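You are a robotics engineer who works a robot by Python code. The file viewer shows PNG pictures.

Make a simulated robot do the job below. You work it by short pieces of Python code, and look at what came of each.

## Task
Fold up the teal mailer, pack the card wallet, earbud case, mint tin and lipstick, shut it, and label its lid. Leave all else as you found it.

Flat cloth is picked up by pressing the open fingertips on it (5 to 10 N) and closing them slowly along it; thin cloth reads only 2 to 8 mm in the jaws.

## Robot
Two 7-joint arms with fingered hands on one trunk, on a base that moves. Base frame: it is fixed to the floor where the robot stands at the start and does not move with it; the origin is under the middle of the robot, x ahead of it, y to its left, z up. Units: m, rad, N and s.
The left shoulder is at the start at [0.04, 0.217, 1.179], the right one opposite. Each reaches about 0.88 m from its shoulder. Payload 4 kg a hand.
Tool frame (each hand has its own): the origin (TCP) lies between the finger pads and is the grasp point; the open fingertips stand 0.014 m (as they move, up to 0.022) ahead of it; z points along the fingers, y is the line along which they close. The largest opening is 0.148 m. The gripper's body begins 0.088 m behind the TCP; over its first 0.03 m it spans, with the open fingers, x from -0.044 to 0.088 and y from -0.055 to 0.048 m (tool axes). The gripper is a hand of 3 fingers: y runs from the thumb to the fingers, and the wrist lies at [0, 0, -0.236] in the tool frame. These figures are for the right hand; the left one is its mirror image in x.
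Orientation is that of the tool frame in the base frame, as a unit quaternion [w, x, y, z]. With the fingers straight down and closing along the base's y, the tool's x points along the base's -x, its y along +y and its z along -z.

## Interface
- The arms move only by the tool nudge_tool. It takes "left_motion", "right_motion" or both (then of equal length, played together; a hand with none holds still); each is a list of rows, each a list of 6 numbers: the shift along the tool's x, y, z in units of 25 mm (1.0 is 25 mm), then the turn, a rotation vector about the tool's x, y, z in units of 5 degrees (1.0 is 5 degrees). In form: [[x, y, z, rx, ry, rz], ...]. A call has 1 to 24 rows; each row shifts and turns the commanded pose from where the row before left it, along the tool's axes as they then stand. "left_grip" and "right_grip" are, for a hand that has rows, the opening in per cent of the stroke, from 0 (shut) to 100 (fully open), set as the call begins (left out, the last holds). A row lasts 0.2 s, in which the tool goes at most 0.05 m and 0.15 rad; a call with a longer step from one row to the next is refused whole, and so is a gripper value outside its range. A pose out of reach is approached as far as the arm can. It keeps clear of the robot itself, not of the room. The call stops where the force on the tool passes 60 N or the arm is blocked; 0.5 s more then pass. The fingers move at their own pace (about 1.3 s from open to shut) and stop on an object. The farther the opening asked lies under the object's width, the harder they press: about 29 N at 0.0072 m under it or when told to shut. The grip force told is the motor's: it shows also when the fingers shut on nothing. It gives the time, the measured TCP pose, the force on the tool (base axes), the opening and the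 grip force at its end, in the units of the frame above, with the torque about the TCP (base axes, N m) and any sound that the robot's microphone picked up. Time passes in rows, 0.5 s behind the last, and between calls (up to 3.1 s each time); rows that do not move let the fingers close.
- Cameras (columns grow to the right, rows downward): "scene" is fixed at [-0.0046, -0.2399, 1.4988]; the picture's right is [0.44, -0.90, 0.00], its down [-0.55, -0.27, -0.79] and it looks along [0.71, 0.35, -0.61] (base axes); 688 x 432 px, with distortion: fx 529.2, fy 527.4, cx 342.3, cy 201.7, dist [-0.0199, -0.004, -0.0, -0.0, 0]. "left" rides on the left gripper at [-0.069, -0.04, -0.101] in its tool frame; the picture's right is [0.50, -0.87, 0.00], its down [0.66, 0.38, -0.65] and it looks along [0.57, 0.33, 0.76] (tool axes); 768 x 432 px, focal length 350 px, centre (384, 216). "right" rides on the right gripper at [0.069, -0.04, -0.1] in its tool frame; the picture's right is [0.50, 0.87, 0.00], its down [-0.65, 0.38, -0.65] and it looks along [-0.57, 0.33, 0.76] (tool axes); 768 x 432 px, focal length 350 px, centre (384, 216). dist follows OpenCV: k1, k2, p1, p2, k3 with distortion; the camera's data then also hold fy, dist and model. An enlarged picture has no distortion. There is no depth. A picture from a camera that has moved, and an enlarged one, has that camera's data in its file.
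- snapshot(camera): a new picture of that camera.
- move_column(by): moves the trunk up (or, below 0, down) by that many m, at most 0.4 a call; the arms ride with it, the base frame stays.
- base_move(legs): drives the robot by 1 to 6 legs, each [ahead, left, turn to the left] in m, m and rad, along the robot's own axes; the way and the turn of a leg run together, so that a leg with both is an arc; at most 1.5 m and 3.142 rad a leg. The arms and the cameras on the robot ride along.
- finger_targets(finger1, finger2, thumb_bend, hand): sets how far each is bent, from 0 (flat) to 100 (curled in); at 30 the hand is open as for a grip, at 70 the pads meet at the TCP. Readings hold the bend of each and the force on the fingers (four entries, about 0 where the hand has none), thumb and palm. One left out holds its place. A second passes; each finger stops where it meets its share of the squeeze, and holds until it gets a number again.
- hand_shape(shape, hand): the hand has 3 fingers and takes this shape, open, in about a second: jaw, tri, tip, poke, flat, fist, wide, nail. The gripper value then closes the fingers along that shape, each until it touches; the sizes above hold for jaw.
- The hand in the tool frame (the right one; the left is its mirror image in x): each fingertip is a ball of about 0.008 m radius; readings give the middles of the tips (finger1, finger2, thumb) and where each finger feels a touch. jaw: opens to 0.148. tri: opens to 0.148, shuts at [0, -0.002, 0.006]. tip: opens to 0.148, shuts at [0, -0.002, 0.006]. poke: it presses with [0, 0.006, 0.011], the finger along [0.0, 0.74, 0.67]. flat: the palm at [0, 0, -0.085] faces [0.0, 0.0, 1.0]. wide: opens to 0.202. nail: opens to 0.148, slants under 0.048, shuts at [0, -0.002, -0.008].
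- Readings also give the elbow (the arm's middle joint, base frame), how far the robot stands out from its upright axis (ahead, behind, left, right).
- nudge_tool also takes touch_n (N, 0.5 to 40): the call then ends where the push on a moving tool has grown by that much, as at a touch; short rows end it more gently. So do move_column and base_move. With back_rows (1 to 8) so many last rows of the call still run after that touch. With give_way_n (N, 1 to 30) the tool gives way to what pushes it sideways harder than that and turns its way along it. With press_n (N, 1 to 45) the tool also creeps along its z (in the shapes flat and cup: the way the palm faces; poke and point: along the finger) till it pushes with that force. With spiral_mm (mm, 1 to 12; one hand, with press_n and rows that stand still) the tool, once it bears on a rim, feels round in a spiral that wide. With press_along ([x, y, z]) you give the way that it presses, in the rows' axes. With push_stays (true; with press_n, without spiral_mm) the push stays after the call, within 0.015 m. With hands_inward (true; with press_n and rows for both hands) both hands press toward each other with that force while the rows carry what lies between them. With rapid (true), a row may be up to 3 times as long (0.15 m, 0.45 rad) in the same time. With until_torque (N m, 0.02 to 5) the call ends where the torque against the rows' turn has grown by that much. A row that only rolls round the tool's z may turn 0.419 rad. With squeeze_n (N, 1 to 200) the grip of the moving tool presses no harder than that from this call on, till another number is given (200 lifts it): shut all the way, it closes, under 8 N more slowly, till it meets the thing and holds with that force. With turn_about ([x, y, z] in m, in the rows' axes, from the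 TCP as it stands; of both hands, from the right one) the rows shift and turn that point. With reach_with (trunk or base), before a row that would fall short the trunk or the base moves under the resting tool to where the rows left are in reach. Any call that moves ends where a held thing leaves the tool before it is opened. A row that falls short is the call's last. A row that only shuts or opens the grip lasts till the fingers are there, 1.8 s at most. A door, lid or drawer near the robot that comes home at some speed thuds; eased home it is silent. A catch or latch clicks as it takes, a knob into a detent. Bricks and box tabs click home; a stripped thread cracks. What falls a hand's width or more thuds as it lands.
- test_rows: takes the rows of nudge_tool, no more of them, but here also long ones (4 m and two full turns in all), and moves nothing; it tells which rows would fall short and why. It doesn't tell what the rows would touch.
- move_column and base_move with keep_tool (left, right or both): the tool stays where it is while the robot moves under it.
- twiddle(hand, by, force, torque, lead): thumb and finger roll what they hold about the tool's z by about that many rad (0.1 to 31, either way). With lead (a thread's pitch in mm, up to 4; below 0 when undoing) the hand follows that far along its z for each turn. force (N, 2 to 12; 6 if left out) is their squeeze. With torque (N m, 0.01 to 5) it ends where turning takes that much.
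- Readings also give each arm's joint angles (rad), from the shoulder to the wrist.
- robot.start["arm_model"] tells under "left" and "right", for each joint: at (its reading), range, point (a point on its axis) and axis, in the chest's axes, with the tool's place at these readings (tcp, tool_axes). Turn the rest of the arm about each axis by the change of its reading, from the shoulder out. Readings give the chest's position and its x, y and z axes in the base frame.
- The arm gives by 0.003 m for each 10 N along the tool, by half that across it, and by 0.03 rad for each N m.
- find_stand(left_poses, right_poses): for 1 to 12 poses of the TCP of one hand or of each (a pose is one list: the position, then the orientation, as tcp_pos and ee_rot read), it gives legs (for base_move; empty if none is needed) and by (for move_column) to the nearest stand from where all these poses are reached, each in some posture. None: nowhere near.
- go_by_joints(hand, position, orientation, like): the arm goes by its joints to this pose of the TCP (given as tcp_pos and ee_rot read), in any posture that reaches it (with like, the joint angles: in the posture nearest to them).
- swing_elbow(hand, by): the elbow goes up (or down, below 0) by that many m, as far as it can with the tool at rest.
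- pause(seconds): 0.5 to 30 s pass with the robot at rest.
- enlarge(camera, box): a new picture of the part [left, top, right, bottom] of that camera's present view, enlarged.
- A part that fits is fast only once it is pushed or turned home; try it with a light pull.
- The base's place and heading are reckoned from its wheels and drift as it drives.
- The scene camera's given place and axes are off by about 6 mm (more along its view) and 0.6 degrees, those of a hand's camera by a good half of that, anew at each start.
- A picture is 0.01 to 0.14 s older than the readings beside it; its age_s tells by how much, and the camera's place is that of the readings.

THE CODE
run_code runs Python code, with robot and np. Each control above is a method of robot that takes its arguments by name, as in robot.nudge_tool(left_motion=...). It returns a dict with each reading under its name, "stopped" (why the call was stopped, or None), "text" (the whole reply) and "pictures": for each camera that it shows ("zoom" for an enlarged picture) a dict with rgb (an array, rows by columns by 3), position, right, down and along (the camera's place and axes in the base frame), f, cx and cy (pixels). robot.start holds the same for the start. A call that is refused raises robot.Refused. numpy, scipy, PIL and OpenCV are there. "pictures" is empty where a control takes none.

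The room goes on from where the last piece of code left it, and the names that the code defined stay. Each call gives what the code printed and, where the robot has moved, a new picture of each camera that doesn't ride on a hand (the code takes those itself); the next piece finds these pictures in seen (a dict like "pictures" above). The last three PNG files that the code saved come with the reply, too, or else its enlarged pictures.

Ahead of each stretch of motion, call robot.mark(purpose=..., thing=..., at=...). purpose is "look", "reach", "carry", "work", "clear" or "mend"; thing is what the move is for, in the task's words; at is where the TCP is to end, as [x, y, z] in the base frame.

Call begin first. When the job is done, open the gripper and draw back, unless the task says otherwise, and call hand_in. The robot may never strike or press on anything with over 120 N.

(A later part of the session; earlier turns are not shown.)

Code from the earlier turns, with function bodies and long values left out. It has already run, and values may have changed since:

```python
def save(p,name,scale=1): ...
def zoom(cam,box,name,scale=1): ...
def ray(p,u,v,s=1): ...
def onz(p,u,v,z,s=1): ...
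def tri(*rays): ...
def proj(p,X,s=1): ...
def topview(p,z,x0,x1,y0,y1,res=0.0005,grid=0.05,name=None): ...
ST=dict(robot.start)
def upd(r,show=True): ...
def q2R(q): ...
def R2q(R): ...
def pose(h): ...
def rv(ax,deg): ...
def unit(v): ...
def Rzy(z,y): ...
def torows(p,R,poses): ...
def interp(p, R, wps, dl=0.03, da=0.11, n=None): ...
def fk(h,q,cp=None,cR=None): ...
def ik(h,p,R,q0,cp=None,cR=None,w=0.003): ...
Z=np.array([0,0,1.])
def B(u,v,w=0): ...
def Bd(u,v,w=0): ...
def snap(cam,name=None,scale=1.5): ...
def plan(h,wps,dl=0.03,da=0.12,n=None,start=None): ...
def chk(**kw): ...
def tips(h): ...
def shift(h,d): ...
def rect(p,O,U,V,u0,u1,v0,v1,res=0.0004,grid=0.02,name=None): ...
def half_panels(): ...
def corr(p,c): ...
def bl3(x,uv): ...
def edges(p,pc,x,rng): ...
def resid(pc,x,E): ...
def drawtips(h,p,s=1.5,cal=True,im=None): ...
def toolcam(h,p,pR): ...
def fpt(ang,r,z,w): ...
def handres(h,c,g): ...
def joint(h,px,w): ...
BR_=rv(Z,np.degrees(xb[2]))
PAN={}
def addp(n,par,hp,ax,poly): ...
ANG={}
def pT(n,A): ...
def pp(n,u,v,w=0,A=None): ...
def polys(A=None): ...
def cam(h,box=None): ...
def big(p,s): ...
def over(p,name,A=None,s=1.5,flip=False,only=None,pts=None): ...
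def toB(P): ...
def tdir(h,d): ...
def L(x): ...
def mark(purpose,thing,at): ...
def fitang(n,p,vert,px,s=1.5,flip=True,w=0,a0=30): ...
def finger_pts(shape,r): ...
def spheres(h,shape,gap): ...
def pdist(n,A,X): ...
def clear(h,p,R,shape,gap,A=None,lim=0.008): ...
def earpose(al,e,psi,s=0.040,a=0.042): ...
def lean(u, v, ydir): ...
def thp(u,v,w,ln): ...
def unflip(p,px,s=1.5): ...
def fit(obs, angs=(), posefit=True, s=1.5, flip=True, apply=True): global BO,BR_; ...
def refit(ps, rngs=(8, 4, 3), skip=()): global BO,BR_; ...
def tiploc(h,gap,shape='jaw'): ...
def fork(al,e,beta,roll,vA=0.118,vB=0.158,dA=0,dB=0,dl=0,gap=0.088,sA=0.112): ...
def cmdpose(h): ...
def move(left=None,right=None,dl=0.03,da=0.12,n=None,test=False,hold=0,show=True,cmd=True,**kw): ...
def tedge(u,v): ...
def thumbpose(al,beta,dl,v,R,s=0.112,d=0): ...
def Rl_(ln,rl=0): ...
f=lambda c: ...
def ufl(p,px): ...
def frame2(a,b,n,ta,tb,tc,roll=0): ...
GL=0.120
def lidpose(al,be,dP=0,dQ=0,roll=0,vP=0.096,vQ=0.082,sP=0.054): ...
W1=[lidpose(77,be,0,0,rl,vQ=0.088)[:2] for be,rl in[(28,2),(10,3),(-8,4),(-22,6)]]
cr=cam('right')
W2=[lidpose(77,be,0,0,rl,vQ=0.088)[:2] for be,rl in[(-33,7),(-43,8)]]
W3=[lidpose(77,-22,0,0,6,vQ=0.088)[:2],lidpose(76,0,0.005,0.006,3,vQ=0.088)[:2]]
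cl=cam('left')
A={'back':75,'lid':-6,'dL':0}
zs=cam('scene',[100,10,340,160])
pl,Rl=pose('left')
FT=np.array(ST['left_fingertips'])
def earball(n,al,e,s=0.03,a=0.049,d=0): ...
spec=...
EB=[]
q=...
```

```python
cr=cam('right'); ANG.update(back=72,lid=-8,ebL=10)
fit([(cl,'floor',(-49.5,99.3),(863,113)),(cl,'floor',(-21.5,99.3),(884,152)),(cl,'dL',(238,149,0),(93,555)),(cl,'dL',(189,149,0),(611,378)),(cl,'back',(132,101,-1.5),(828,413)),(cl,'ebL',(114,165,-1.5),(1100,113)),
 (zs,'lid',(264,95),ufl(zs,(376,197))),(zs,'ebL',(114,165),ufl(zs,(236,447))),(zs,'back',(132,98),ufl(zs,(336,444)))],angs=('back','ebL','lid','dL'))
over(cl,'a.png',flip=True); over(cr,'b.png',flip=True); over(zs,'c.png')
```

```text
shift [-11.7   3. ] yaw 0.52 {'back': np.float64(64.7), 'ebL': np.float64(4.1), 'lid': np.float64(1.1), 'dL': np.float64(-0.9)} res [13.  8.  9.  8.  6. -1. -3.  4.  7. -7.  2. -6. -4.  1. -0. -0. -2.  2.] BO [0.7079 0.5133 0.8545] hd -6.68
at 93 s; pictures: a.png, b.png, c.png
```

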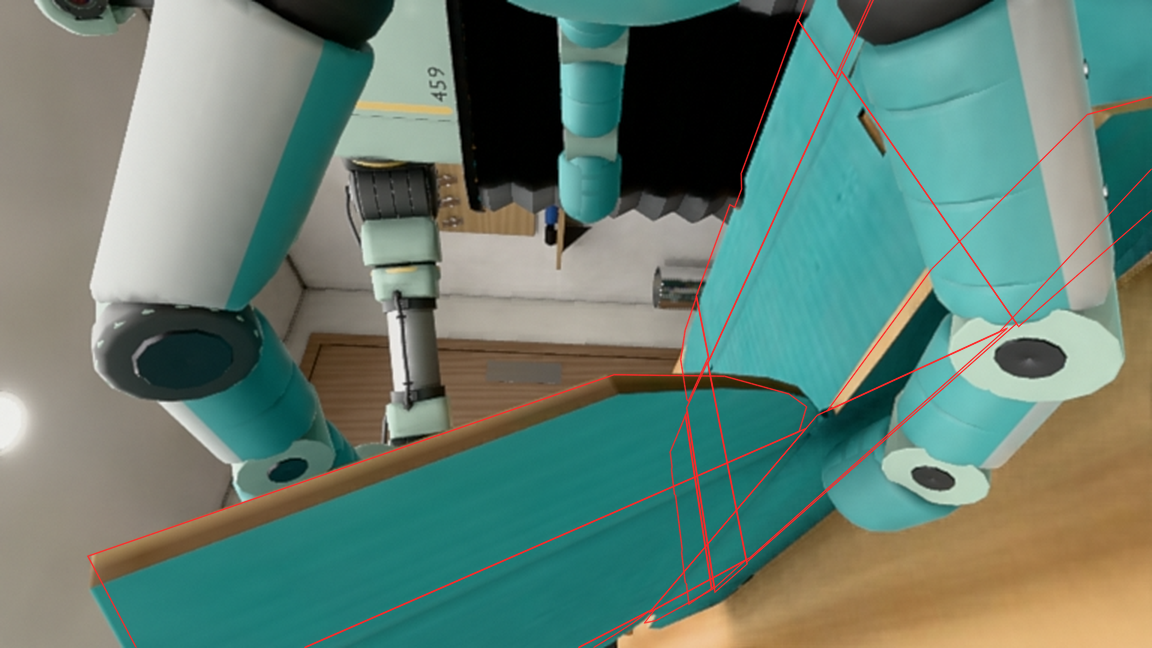

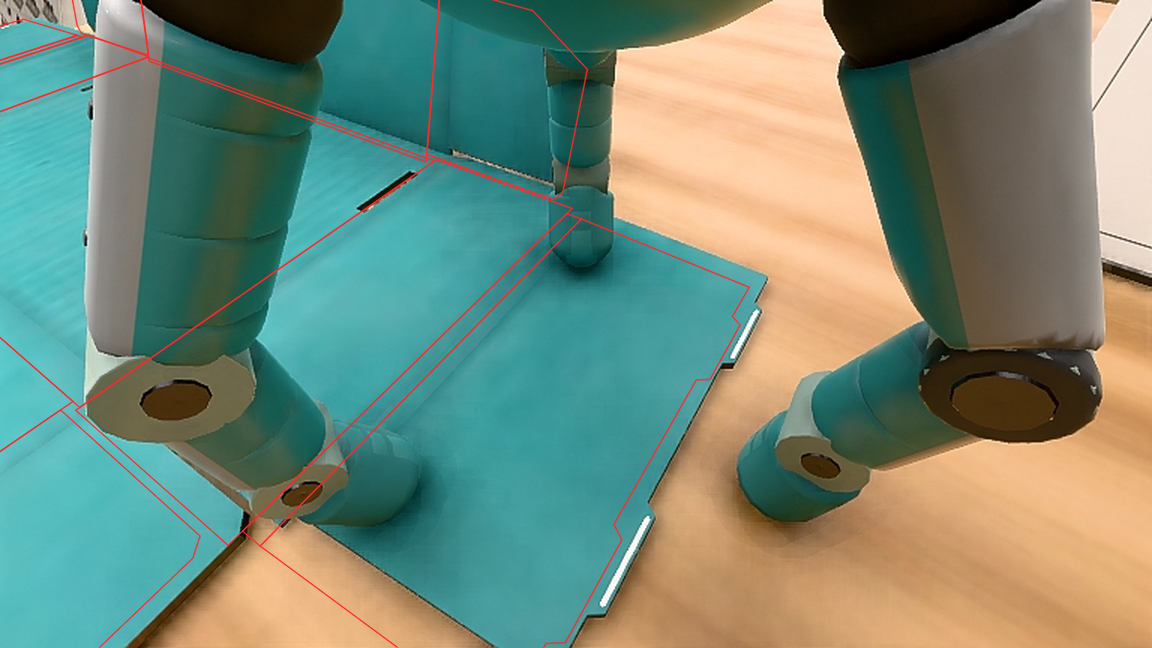

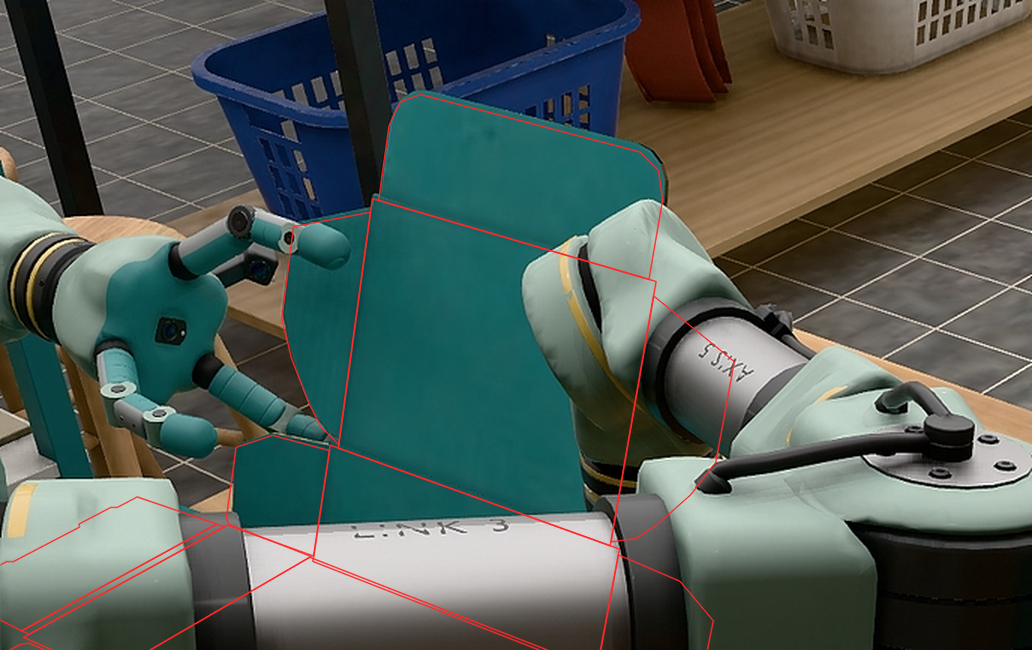

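```python
def sethz(hz):
    for n in PAN: PAN[n][1][2]=hz
obsA=[(cl,'floor',(-49.5,99.3),(863,113)),(cl,'floor',(-21.5,99.3),(884,152)),(cl,'front',(-130,12),(746,180)),(cl,'front',(-130,-12),(735,212)),(cl,'efR',(-114,-165),(688,374)),
 (cl,'dL',(238,149,0),(93,555)),(cl,'dL',(189,149,0),(611,378)),(cl,'back',(132,101,-1.5),(828,413)),(cl,'ebL',(114,165,-1.5),(1100,113)),
 (zs,'lid',(264,95),ufl(zs,(376,197))),(zs,'ebL',(114,165),ufl(zs,(236,447))),(zs,'back',(132,98),ufl(zs,(336,444))),(zs,'ebL',(127,141),ufl(zs,(276,433))),
 (cr,'iR',(62,-236.5),(767,275)),(cr,'iR',(24,-239.5),(732,362)),(cr,'iR',(-46,-239.5),(602,611)),(cr,'floor',(49.5,-99.3),(413,173)),(cr,'floor',(21.5,-99.3),(362,208)),(cr,'floor',(68.5,-102),(452,154))]
obsA.pop(4)
for hz in(-0.003,-0.0015,0,0.0015):
    sethz(hz); print(hz); fit(obsA,angs=('back','ebL','lid','dL'))
```

```text
-0.003
shift [ 4.9 -2.5] yaw 0.85 {'back': np.float64(67.0), 'ebL': np.float64(3.7), 'lid': np.float64(-1.5), 'dL': np.float64(-1.4)} res [ 13.  -3.   8.  -3.   6.  -3.   6.  -2.   4.  -1.  -3.   4.   9.  -8.   4. -11.  -4.   1.   1.   1.  -2.   2.  -3.   3.   6.   4.   5.   3.   2.   4.   7.
   2.  10.  -1.   9.   3.] BO [0.7128 0.5108 0.8545] hd -5.83
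-0.0015
shift [-2.  -0.5] yaw 0.43 {'back': np.float64(65.4), 'ebL': np.float64(3.0), 'lid': np.float64(0.2), 'dL': np.float64(-1.8)} res [ 17.  -2.  12.  -1.   7.  -3.   7.  -2.   9.  -0.  -3.   4.   9.  -9.   4. -10.  -4.   0.   1.   1.  -1.   2.  -3.   2.   5.   3.   3.   2.  -2.   1.   8.
  -0.  11.  -3.  10.   2.] BO [0.7108 0.5103 0.8545] hd -5.4
0
shift [-2.  -0.5] yaw 0.42 {'back': np.float64(63.8), 'ebL': np.float64(2.5), 'lid': np.float64(1.9), 'dL': np.float64(-2.1)} res [ 20.  -1.  16.   1.   8.  -4.   8.  -2.  13.   0.  -3.   4.   9. -10.   4. -10.  -5.  -1.   0.   0.  -1.   1.  -3.   2.   5.   3.   2.   1.  -6.  -2.  10.
  -2.  13.  -5.  12.   1.] BO [0.7089 0.5098 0.8545] hd -4.98
0.0015
shift [-1.9 -0.5] yaw 0.41 {'back': np.float64(62.2), 'ebL': np.float64(2.0), 'lid': np.float64(3.5), 'dL': np.float64(-2.3)} res [ 23.  -1.  19.   3.  10.  -4.  10.  -3.  16.   1.  -4.   4.   8. -11.   4.  -9.  -5.  -1.   0.   0.  -1.   1.  -3.   2.   5.   3.   0.   0. -10.  -6.  11.
  -3.  14.  -7.  13.  -1.] BO [0.707  0.5093 0.8545] hd -4.56
at 93 s; pictures: none, as the robot has not moved
```

```python
sethz(-0.0015); BO=np.array([0.7145,0.5105,0.8545]); BR_=rv(Z,-5.8); ANG.update(back=69,lid=-4,dL=0,ebL=4)
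spec=[(69,4,0.04,0.05,0.007),(76,22,0.032,0.05,0),(81,45,0.03,0.049,0),(79,70,0.028,0.049,0),(73,92,0.028,0.049,0),(68,115,0.028,0.05,0),(64,136,0.028,0.051,0)]
EB=[]
for i,(al,e,s_,a_,d) in enumerate(spec):
    R=rv(Bd(1,0),min(i*3,12))@Rl; b=earball('ebL',al,e,s_,a_,d); EB.append((b-R@FT[0],R))
mark('work','teal mailer',EB[-1][0])
r=move(left=EB,dl=0.011,da=0.1,hold=2)
cl=cam('left'); A={'back':64,'ebL':136}
over(cl,'a.png',A,flip=True); zs=cam('scene',[100,10,340,160]); over(zs,'c.png',A)
```

```text
t 98.2 stopped: None
  left [0.7299 0.5705 0.9544] F [-0.4, 1.2, 1.2] T [0.03, 0.01, 0.0] gap 0.1203 gf 0.1 ff [0.5, 0.0, 0.0, 0.0, 0.0, 0.0]
  right [0.6852 0.2976 0.8672] F [3.8, -2.0, 34.0] T [0.83, 0.37, 0.22] gap 0.0852 gf 0.1 ff [22.7, 12.6, 0.1, 0.0, 0.1, 0.0]
  | left joints allow a turn about the tool's z of: [1.92, -4.014]
at 98 s; pictures: scene, a.png, c.png
```

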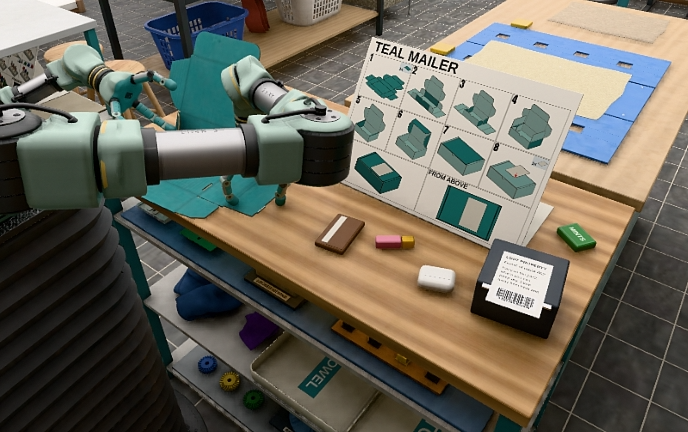

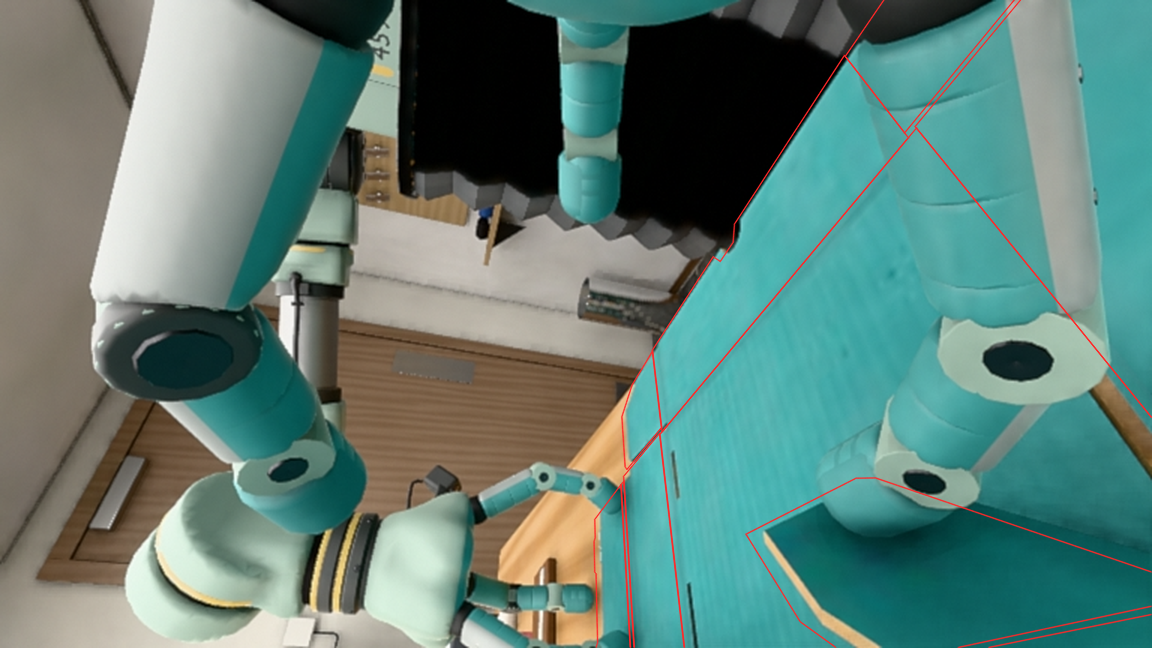

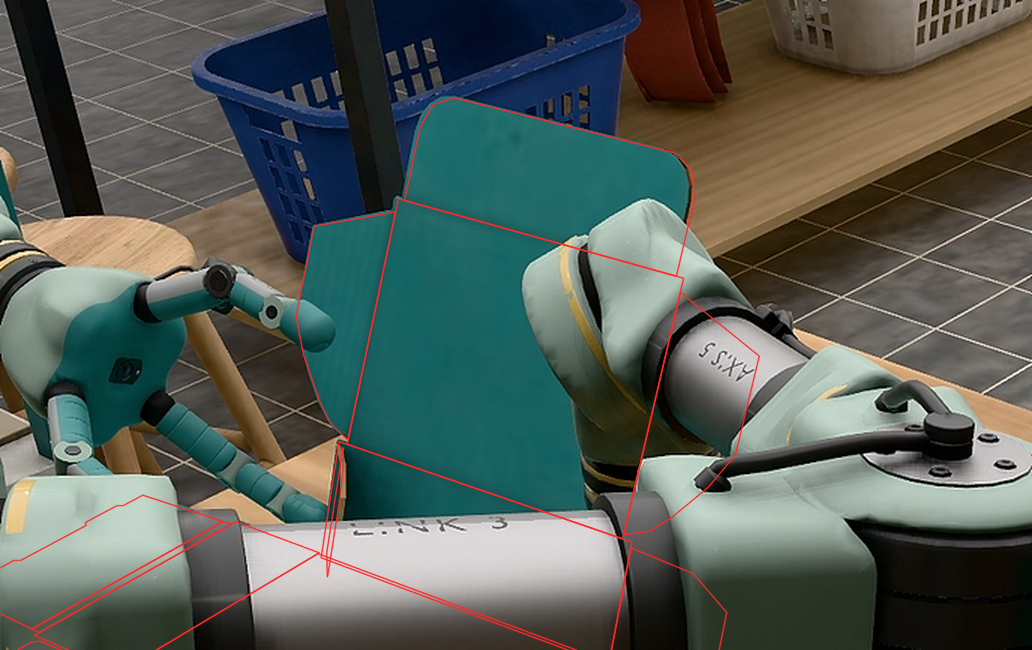

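```python
print(tedge(-0.133,0.08),tedge(-0.133,0.05),tedge(0,0.242))
ANG.update(back=69,ebL=68)
GF=0.12; f1,f2,th=tiploc('left',GF)
def handR(z,down_tip,rollv=0):
    z=unit(Bd(*z)); dn=unit(-Z-z*(-Z@z)); dn=rv(z,rollv)@dn; t=unit(down_tip*[1,1,0])
    return np.stack([dn,np.cross(z,dn),z],1)@np.stack([t,np.cross(Z,t),Z],1).T
def frontball(al,rho,n,v=0.075): return pp('front',-0.069-rho,v,-0.0015-n,{'front':al})
RF=handR((0.42,-0.87,-0.25),f2)
spec=[(0,0.066,0.014),(0,0.0655,0.0092),(12,0.061,0.0095),(30,0.056,0.0095),(55,0.053,0.0095),(80,0.052,0.0095),(105,0.052,0.0095),(125,0.052,0.0095),(142,0.052,0.0095)]
RH=lean(0.0,-0.2,(0,1,0)); PH=B(0.024,-0.05,0.0145)
FW=[]; q=np.array(ST['left_joint angles']); q[6]-=1.5
for al,rho,n in spec:
    b=frontball(al,rho,n); p=b-RF@f2; FW.append((p,RF)); q,er=ik('left',p,RF,q); A={'front':al}
    Xl=spheres('left','jaw',GF); Xr=spheres('right','jaw',0.011); dd=np.linalg.norm((Xl[1]@RF.T+p)[:,None]-(Xr[1]@RH.T+PH)[None],axis=2)-Xl[2][:,None]-Xr[2][None]
    print(al,toB(b),q.round(2),round(er,4),clear('left',p,RF,'jaw',GF,A),clear('right',PH,RH,'jaw',0.011,A,0.012),round(dd.min(),3))
print(ik('right',PH,RH,np.array(ST['right_joint angles'])))
```

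```text
(-0.0184, -0.1545) (-0.0156, -0.1844) (0.0986, 0.0194)
0 [-0.135   0.075  -0.0155] [-0.18  0.53 -0.13  2.38 -2.12  1.09 -2.03] 0.0001 ['front/f2.tip 3', 'efL/f2.mid0 7'] ['floor/th.tip0 -2', 'table/th.tip0 1'] 0.109
0 [-0.1345  0.075  -0.0107] [-0.17  0.53 -0.13  2.39 -2.13  1.1  -2.01] 0.0 ['front/f2.tip -1', 'efL/f2.mid0 6'] ['floor/th.tip0 -2', 'table/th.tip0 1'] 0.109
12 [-0.1306  0.075   0.0019] [-0.14  0.54 -0.12  2.41 -2.15  1.12 -1.97] 0.0 ['front/f2.tip -2', 'efL/f2.mid0 3'] ['floor/th.tip0 -2', 'table/th.tip0 1'] 0.111
30 [-0.1222  0.075   0.0183] [-0.08  0.54 -0.12  2.43 -2.17  1.16 -1.91] 0.0 ['front/f2.tip -1', 'efL/f2.mid0 2'] ['floor/th.tip0 -2', 'table/th.tip0 1'] 0.114
55 [-0.1072  0.075   0.0365] [ 0.    0.54 -0.12  2.42 -2.18  1.2  -1.85] 0.0 ['front/f2.tip0 0', 'efL/f2.mid0 5'] ['floor/th.tip0 -2', 'table/th.tip0 1'] 0.109
80 [-0.0874  0.075   0.0481] [ 0.09  0.54 -0.14  2.39 -2.18  1.23 -1.83] 0.0 ['front/f2.tip0 0'] ['floor/th.tip0 -2', 'table/th.tip0 1'] 0.104
105 [-0.0647  0.075   0.0512] [ 0.15  0.53 -0.16  2.32 -2.17  1.24 -1.84] 0.0 ['front/f2.tip0 -0'] ['floor/th.tip0 -2', 'table/th.tip0 1'] 0.1
125 [-0.0469  0.075   0.0466] [ 0.19  0.52 -0.18  2.26 -2.16  1.24 -1.88] 0.0 ['front/f2.tip0 -0'] ['floor/th.tip0 -2', 'front/f1.prox0 8', 'table/th.tip0 1'] 0.096
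142 [-0.0338  0.075   0.038 ] [ 0.21  0.51 -0.19  2.2  -2.14  1.23 -1.92] 0.0 ['front/f2.tip0 -0'] ['floor/th.tip0 -2', 'front/f1.mid 4', 'table/th.tip0 1'] 0.087
(array([ 1.3065,  0.413 , -1.4411,  1.654 , -2.2631,  1.7132,  2.2692]), np.float64(2.0350986701013622e-05))
at 98 s; pictures: none, as the robot has not moved
```

```python
RF=handR((0.36,-0.9,-0.25),f2)
FW=[(frontball(al,rho,n)-RF@f2,RF) for al,rho,n in spec]
back_=[EB[5],EB[4],EB[3],(EB[3][0]+Bd(0,0.03,0.008),EB[3][1])]
pre=[(B(-0.158,0.10,0.03)-RF@f2,RF),(B(-0.156,0.085,-0.008)-RF@f2,RF),(B(-0.148,0.078,-0.016)-RF@f2,RF)]
for p,R in interp(*back_[-1],pre,n=12): print(toB(p),clear('left',p,R,'jaw',GF))
pr,Rr=pose('right'); wr=[(pr+[0,0,0.02],Rr),(B(0.012,-0.12,0.04),lean(0,-0.12,(0,1,0))),(PH+[0,0,0.015],RH),(PH+[0,0,0.003],RH)]
for p,R in interp(pr,Rr,wr,n=6): print(toB(p),clear('right',p,R,'jaw',0.05))
move(left=back_+pre,dl=0.04,da=0.14,test=True)
move(left=[pre[0]]+FW,dl=0.04,da=0.14,test=True)
```

```text
[-0.0147  0.1456  0.1004] []
[-0.0292  0.1398  0.1001] []
[-0.0437  0.1339  0.0998] []
[-0.0582  0.1281  0.0995] []
[-0.0726  0.1223  0.0991] []
[-0.0871  0.1165  0.0988] []
[-0.1016  0.1106  0.0985] []
[-0.1161  0.1048  0.0982] []
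[-0.1306  0.099   0.0979] []
[-0.145   0.0932  0.0975] []
[-0.1531  0.084   0.0832] []
[-0.1439  0.0676  0.0513] []
[-0.0049 -0.2016  0.0337] []
[ 0.0019 -0.1689  0.0362] []
[ 0.0086 -0.1362  0.0387] []
[ 0.0148 -0.1036  0.0375] []
[ 0.0204 -0.0709  0.0326] []
[ 0.024  -0.05    0.0175] ['floor/th.tip0 -3', 'table/th.tip0 0']
rows 15
TEST: every row is in reach
left fingertips at the last pose, as now bent (base frame): [[0.638, 0.594, 0.938], [0.575, 0.604, 0.839], [0.525, 0.563, 0.938]]
rows 16
TEST: every row is in reach
left fingertips at the last pose, as now bent (base frame): [[0.751, 0.579, 0.992], [0.688, 0.589, 0.893], [0.639, 0.548, 0.992]]
at 98 s; pictures: scene
```

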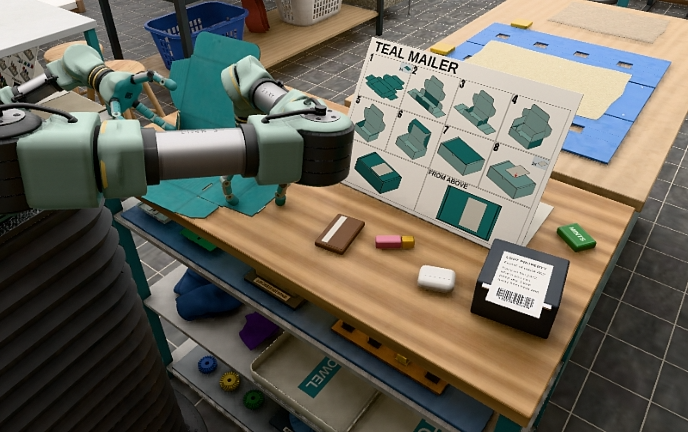

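```python
def run(left=None,right=None,show=True,**kw):
    a={}
    for h,ps in(('left',left),('right',right)):
        if ps is not None: a[h+'_motion']=torows(*cmdpose(h),ps)
    return upd(robot.nudge_tool(**a,**kw),show)
cL=cmdpose('left'); cR=cmdpose('right')
pL=interp(*cL,back_,n=7); pR=[cR]*4+interp(*cR,wr[:1],n=3)
mark('clear','teal mailer',back_[-1][0])
r=run(pL,pR,show=False)
mark('reach','teal mailer',pre[1][0])
r=move(left=pre[:2],right=wr[1:],n=17,right_grip=8,show=False)
r=upd(robot.nudge_tool(right_motion=[[0]*6]*3,press_n=34,press_along=tdir('right',-Z),push_stays=True))
cl=cam('left');cr=cam('right')
over(cl,'a.png',flip=True);over(cr,'b.png',flip=True);zs=cam('scene',[100,30,340,230]); over(zs,'c.png')
```

```text
t 107.0 stopped: None
  left [0.5719 0.5989 0.9132] F [0.2, 0.0, -0.3] T [0.02, -0.01, -0.01] gap 0.1204 gf 0.1 ff [0.0, 0.0, 0.0, 0.1, 0.0, 0.1]
  right [0.7339 0.4544 0.867 ] F [-3.3, -7.4, 24.2] T [-0.22, 0.15, 0.0] gap 0.0123 gf 0.1 ff [2.4, 1.4, 0.1, 0.0, 20.1, 0.0]
  | right joints allow a turn about the tool's z of: [1.047, -5.411]
at 107 s; pictures: scene, a.png, b.png, c.png
```

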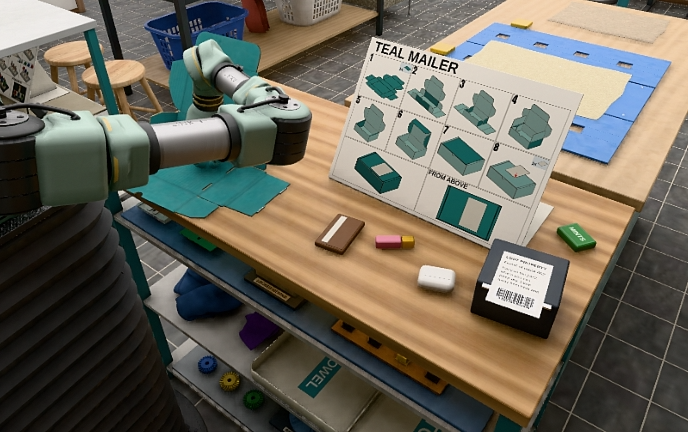

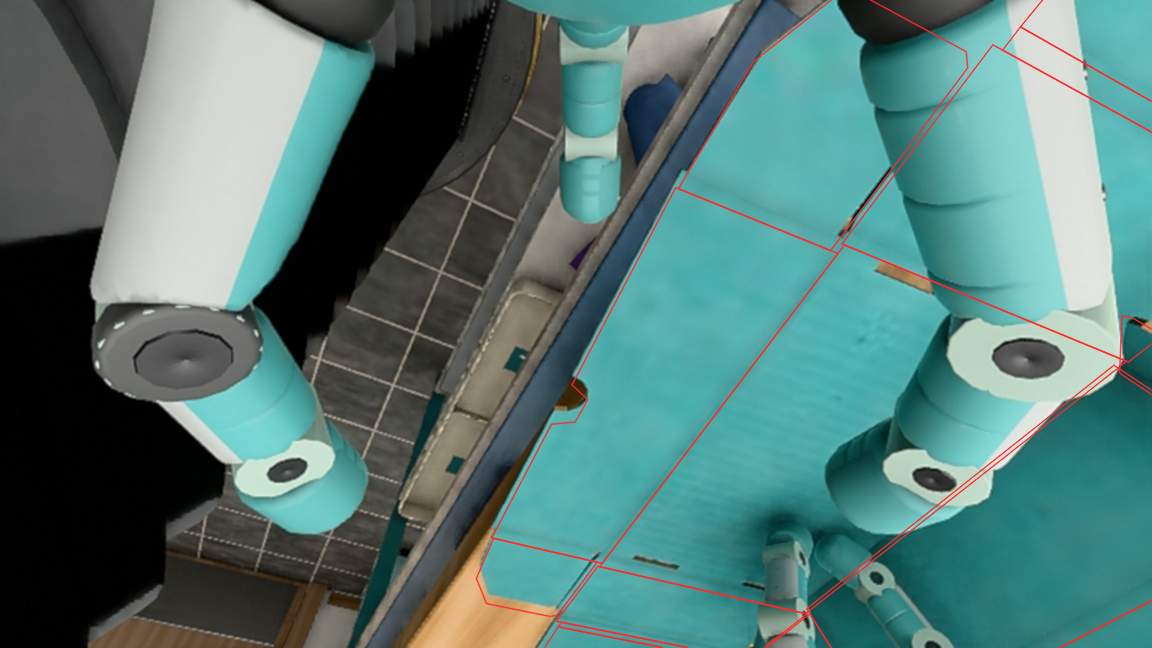

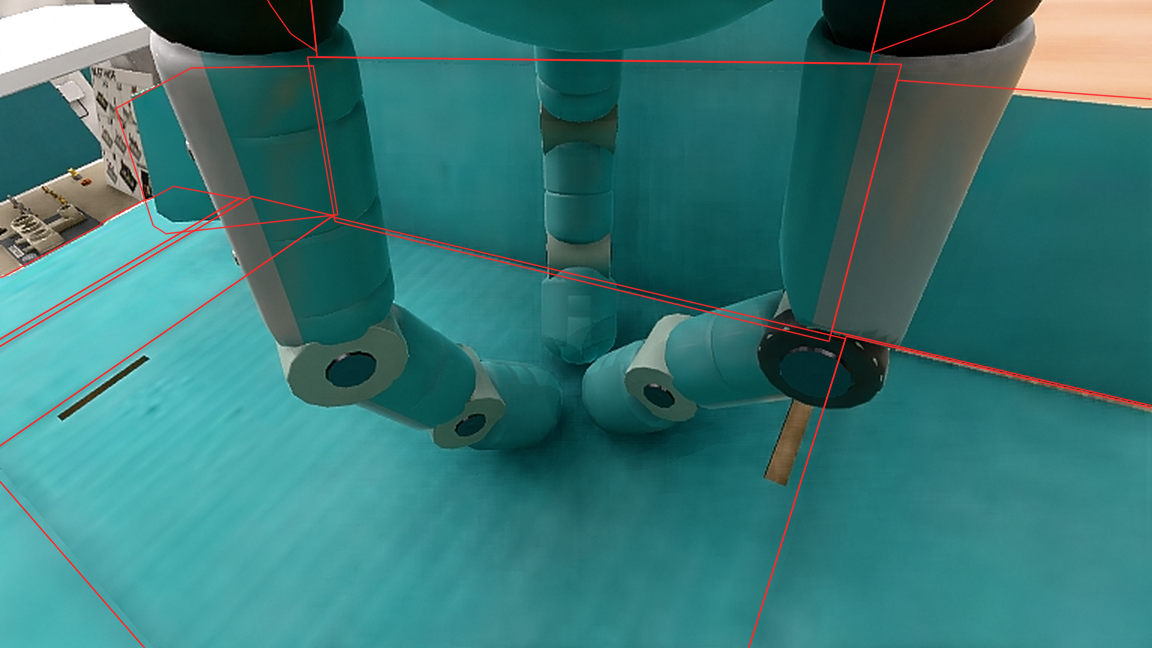

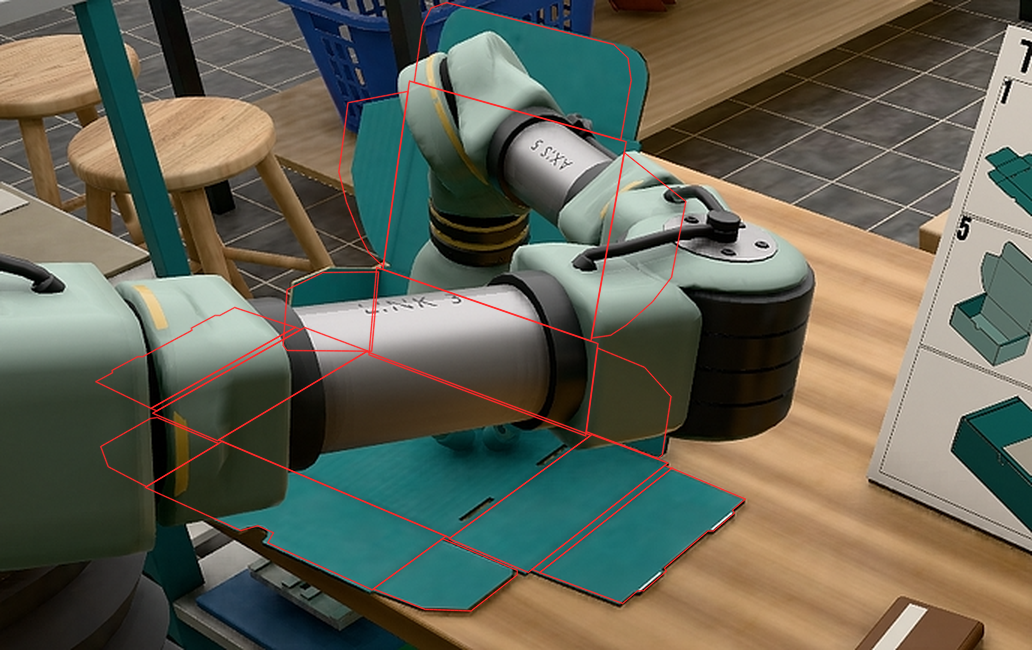

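```python
ANG.update(back=65,ebL=62,lid=-4)
fit([(cr,'floor',(-21.5,99.3),(147,358)),(cr,'floor',(-49.5,99.3),(61,417)),(cr,'floor',(21.5,-99.3),(776,481)),(cl,'floor',(-49.5,99.3),(879,268)),(cl,'floor',(-49.5,-99.3),(636,558)),(cl,'floor',(-21.5,-99.3),(677,566)),(cl,'front',(-130,101),(682,171)),(cl,'front',(-130,12),(574,376))])
print(tedge(-0.133,0.075),toB(tips('left')))
FW=[(frontball(al,rho,n)-RF@f2,RF) for al,rho,n in spec]
w=[(B(-0.149,0.079,-0.016)-RF@f2,RF)]+FW[:6]
mark('work','teal mailer',w[-1][0])
r=move(left=w,dl=0.007)
cl=cam('left');cr=cam('right'); A={'front':80}
over(cl,'a.png',A,flip=True);over(cr,'b.png',A,flip=True)
```

```text
shift [-0.1  0.8] yaw -1.01 {} res [  4.   5.   5.   4.   8.  -3.  -4.  -4.   5.  -8.   1. -11.  -2.  -9.  -0.  -3.] BO [0.7144 0.5113 0.8545] hd -6.81
(-0.0171, -0.1563) [[-0.0922  0.0799  0.0903]
 [-0.1569  0.0804 -0.0082]
 [-0.2009  0.0349  0.0899]]
t 110.8 stopped: None
  left [0.6381 0.5869 0.9714] F [-3.3, 2.5, -2.0] T [0.09, 0.19, 0.06] gap 0.1199 gf 0.0 ff [0.1, 3.8, 0.0, 0.0, 0.0, 0.0]
  right [0.7346 0.4586 0.8685] F [-2.3, -4.2, 35.0] T [-0.36, 0.15, -0.05] gap 0.0115 gf 0.0 ff [0.1, 0.0, 0.0, 0.0, 34.3, 0.0]
  | left joints allow a turn about the tool's z of: [2.618, -4.887]
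at 111 s; pictures: scene, a.png, b.png
```

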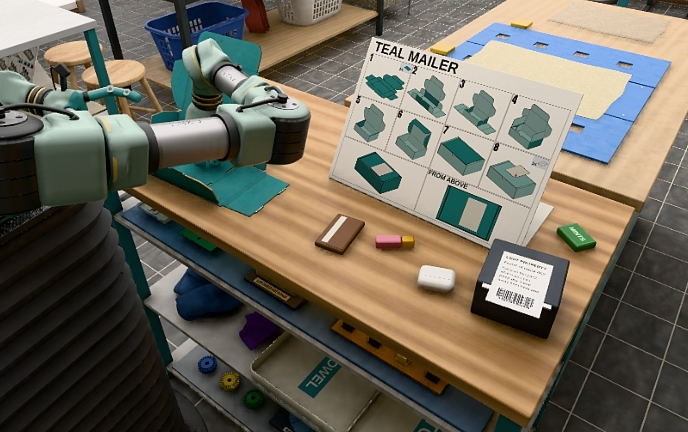

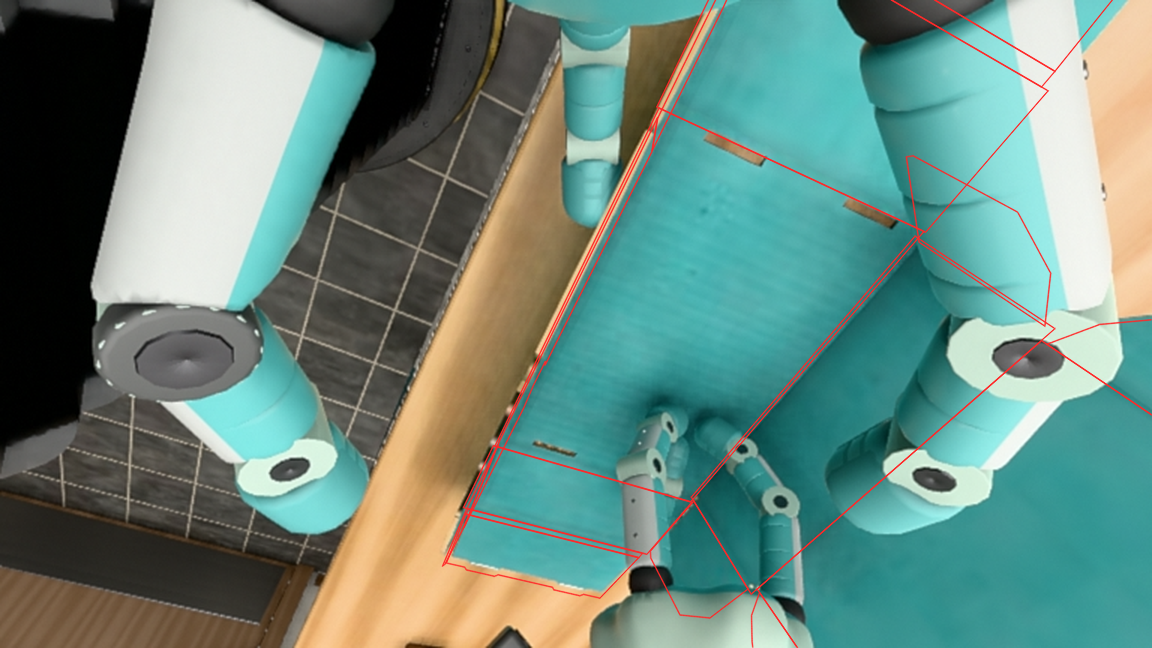

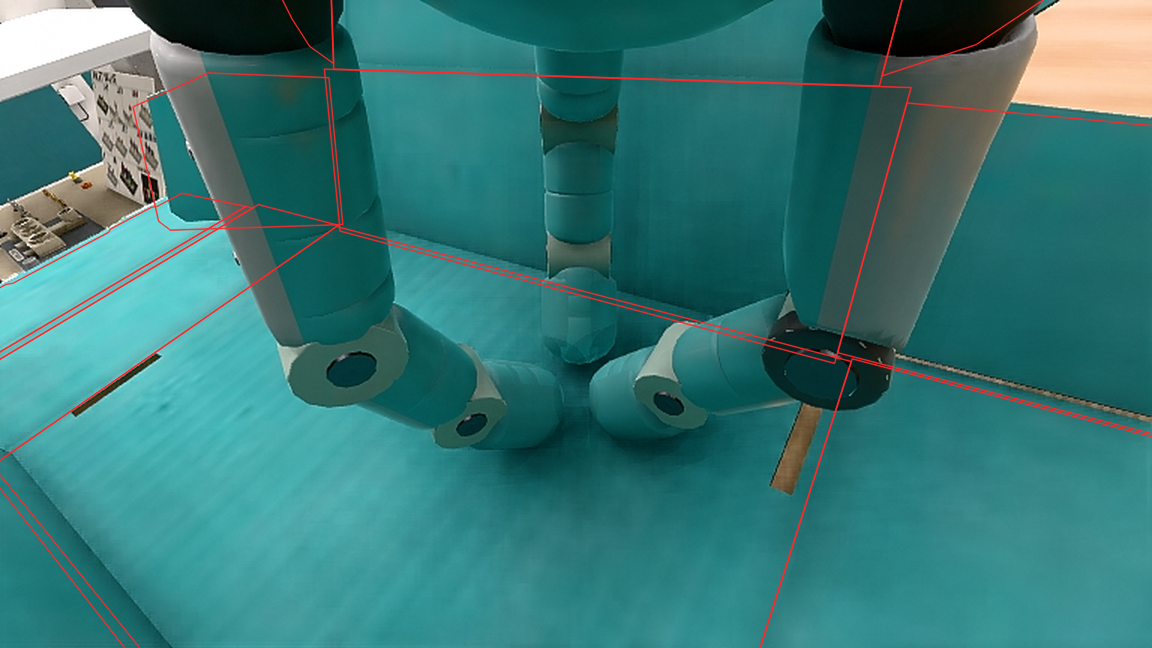

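```python
fw=lambda al,rho=0.052,n=0.0095,v=0.075:(frontball(al,rho,n,v)-RF@f2,RF)
mark('work','teal mailer',fw(146)[0])
r=move(left=[fw(a) for a in(95,110,124,136)],dl=0.009)
r=move(left=[fw(143),fw(152)],dl=0.003,touch_n=6)
b=toB(tips('left')[1]); print(b,np.degrees(np.arctan2(b[2]+0.0015,-(b[0]+0.069)))+np.degrees(np.arcsin(0.0095/np.hypot(b[2]+0.0015,b[0]+0.069))))
cl=cam('left');A={'front':145}
over(cl,'a.png',A,flip=True);zs=cam('scene',[110,120,290,230]); over(zs,'c.png',A)
```

```text
t 112.7 stopped: None
  left [0.6837 0.5791 0.9664] F [-4.2, 0.1, 1.3] T [0.03, 0.23, 0.0] gap 0.1194 gf 0.0 ff [0.1, 3.5, 0.0, 0.0, 0.0, 0.0]
  right [0.7346 0.4586 0.8685] F [-1.6, -4.4, 34.7] T [-0.35, 0.13, 0.02] gap 0.012 gf 0.1 ff [0.0, 0.1, 0.0, 0.0, 33.8, 0.0]
  | left joints allow a turn about the tool's z of: [1.222, -5.236]
t 114.6 stopped: stopped in row 6 (left hand): the force on the tool changed by as much as was asked; the commanded pose now lies on the row's line, as far along as the tool got
  left [0.6929 0.5784 0.9615] F [-3.6, -1.2, 5.5] T [-0.11, 0.2, 0.0] gap 0.1195 gf 0.1 ff [0.1, 5.7, 0.1, 0.0, 0.0, 0.0]
  right [0.7346 0.4585 0.8684] F [-1.2, -3.0, 34.0] T [-0.35, 0.13, 0.03] gap 0.012 gf 0.1 ff [0.0, 0.0, 0.0, 0.0, 33.6, 0.1]
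  | left joints allow a turn about the tool's z of: [1.222, -5.236]
  | stopped in row 6 (left hand): the force on the tool changed by as much as was asked; the commanded pose now lies on the row's line, as far along as the tool got
[-0.0352  0.0742  0.0406] 138.90144084085568
at 115 s; pictures: scene, a.png, c.png
```

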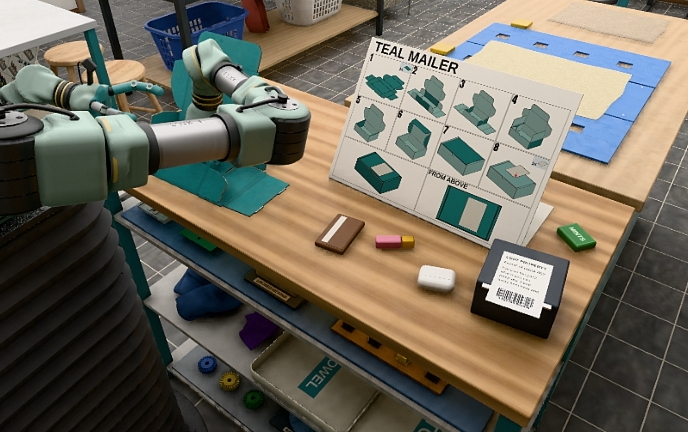

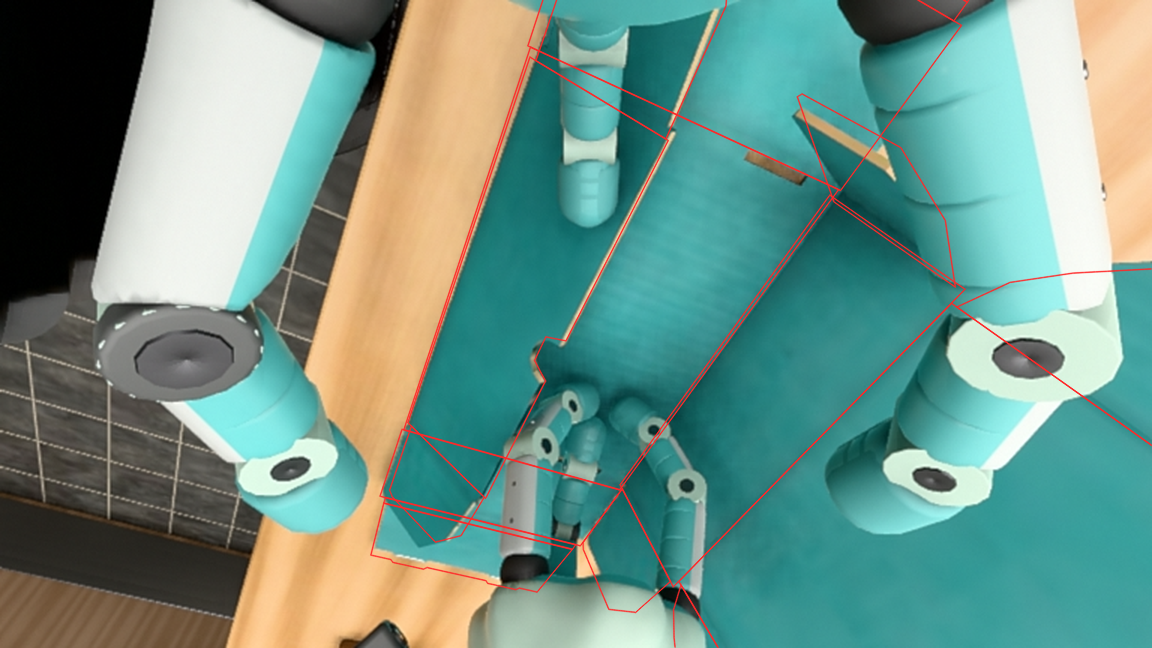

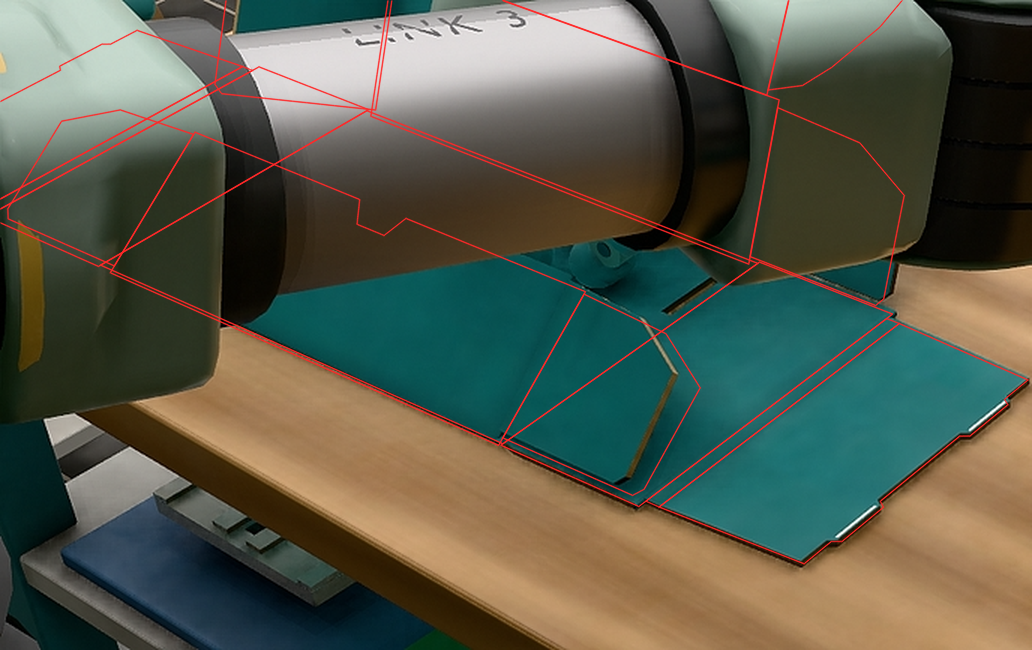

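```python
def efpose(al,e,s_,a_,d,yaw):
    R=handR((yaw,-0.9,-0.25),f2); return earball('efL',al,e,s_,a_,d)-R@f2,R
w=[fw(130),fw(112),fw(95),fw(80,0.05,0.0105,0.085),fw(66,0.046,0.013,0.11),efpose(64,0,0.036,0.048,0.006,0.34)]
mark('clear','teal mailer',w[-1][0])
r=move(left=w,dl=0.013,hold=1)
cl=cam('left');cr=cam('right'); ANG.update(front=70,efL=-3,efR=-3)
over(cl,'a.png',flip=True);zs=cam('scene',[110,120,290,230]); over(zs,'c.png')
```

```text
t 117.9 stopped: None
  left [0.6366 0.6625 0.945 ] F [0.6, -0.7, -0.4] T [0.05, 0.03, 0.0] gap 0.1208 gf 0.1 ff [0.0, 0.1, 0.1, 0.0, 0.0, 0.0]
  right [0.7346 0.4588 0.8685] F [-1.7, -4.4, 34.2] T [-0.37, 0.19, -0.05] gap 0.0121 gf 0.1 ff [0.1, 0.1, 0.0, 0.0, 34.3, 0.0]
  | left joints allow a turn about the tool's z of: [0.698, -6.283]
at 118 s; pictures: scene, a.png, c.png
```

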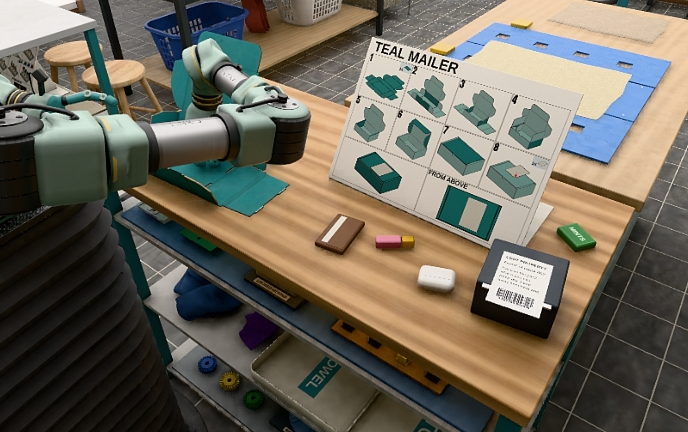

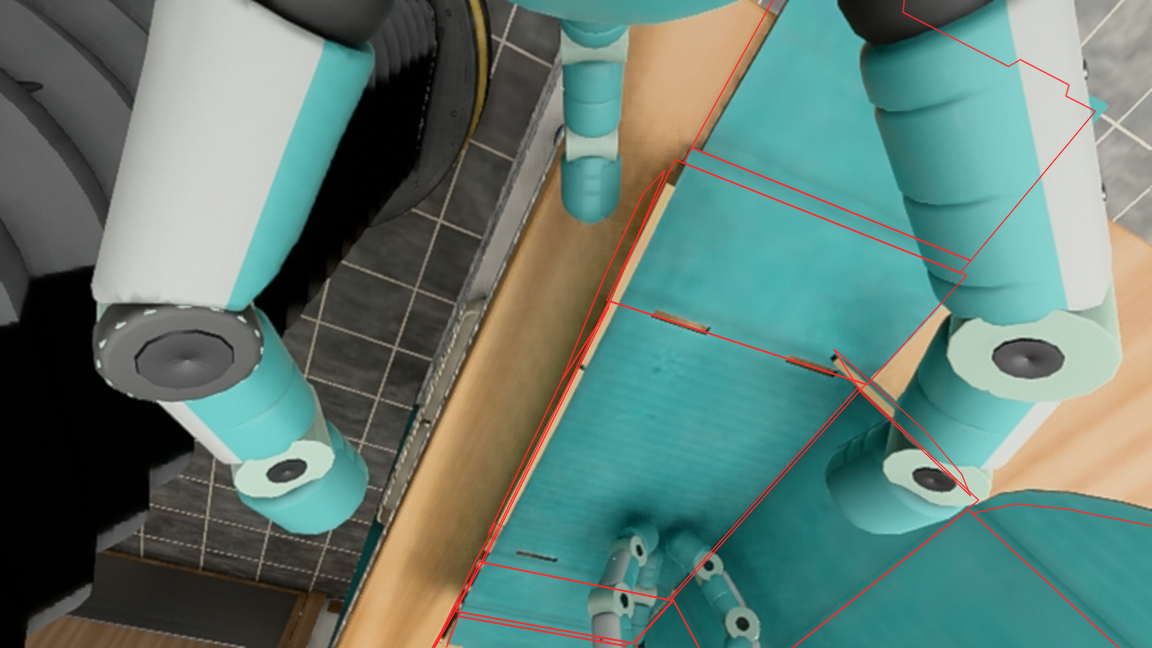

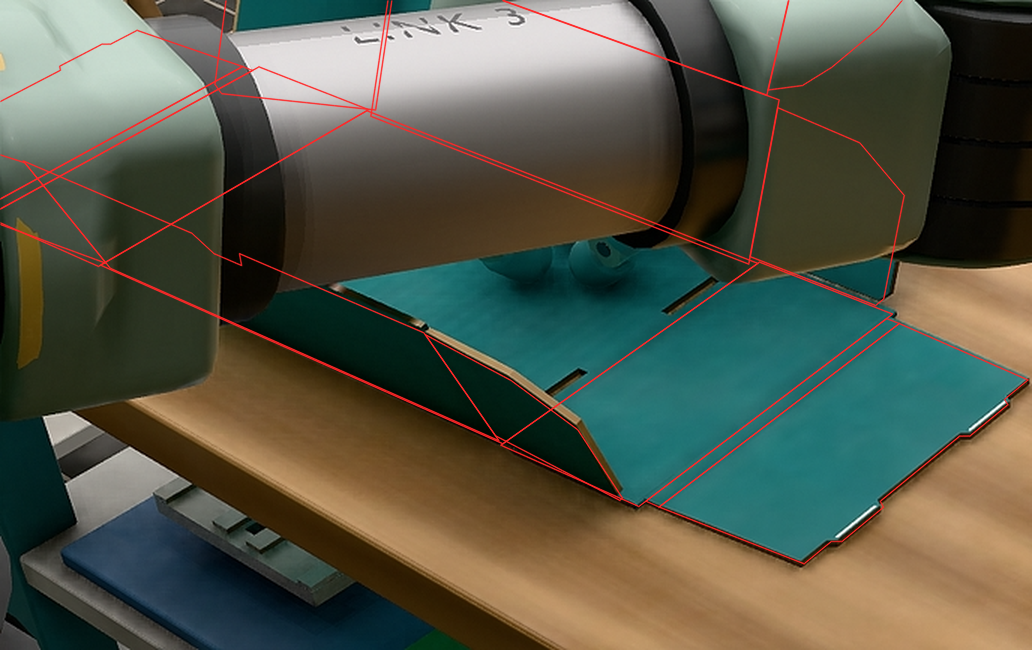

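```python
ANG.update(front=72,efL=0,efR=0)
spec=[(73,3,0.034,0.049,0,0.33),(79,24,0.032,0.049,0,0.3),(83,46,0.03,0.049,0,0.25),(81,70,0.028,0.049,0,0.2),(76,92,0.028,0.049,0,0.14),(71,115,0.028,0.05,0,0.09),(67,138,0.028,0.051,0,0.05)]
EF=[efpose(*s_) for s_ in spec]; q=np.array(ST['left_joint angles'])
for s_,(p,R) in zip(spec,EF):
    q,er=ik('left',p,R,q); print(s_[:2],q.round(2),round(er,4),clear('left',p,R,'jaw',GF,{'front':s_[0],'efL':s_[1]}))
t=move(left=EF,dl=0.011,test=True)
if 'every row' in t['text']:
    mark('work','teal mailer',EF[-1][0])
    r=move(left=EF,dl=0.011,da=0.1,hold=6)
    cl=cam('left'); over(cl,'a.png',{'front':67,'efL':138},flip=True)
```

```text
(73, 3) [ 0.06  0.92 -0.2   2.15 -1.51  0.96 -2.23] 0.0 ['efL/f2.tip0 0']
(79, 24) [ 0.17  0.9  -0.25  2.07 -1.5   1.03 -2.27] 0.0 ['efL/f2.tip0 0']
(83, 46) [ 0.28  0.86 -0.33  1.98 -1.5   1.11 -2.33] 0.0 ['efL/f2.tip0 0']
(81, 70) [ 0.38  0.81 -0.39  1.92 -1.52  1.17 -2.36] 0.0 ['efL/f2.tip0 0']
(76, 92) [ 0.45  0.77 -0.45  1.89 -1.53  1.22 -2.38] 0.0 ['efL/f2.tip0 0']
(71, 115) [ 0.5   0.74 -0.49  1.88 -1.55  1.25 -2.38] 0.0 ['efL/f2.tip0 0']
(67, 138) [ 0.51  0.72 -0.53  1.91 -1.57  1.26 -2.36] 0.0 ['efL/f2.tip0 -0']
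rows 13
TEST: every row is in reach
left fingertips at the last pose, as now bent (base frame): [[0.738, 0.557, 0.993], [0.682, 0.588, 0.896], [0.621, 0.564, 0.993]]
t 122.0 stopped: None
  left [0.681  0.574  0.9622] F [0.4, 0.6, 0.1] T [0.01, -0.06, -0.01] gap 0.1202 gf 0.0 ff [0.0, 0.6, 0.0, 0.0, 0.0, 0.0]
  right [0.7346 0.4585 0.8685] F [-3.1, -4.1, 33.5] T [-0.35, 0.11, -0.02] gap 0.0117 gf 0.1 ff [0.1, 0.0, 0.0, 0.1, 34.4, 0.0]
  | left joints allow a turn about the tool's z of: [0.524, -5.236]
at 122 s; pictures: scene, a.png
```

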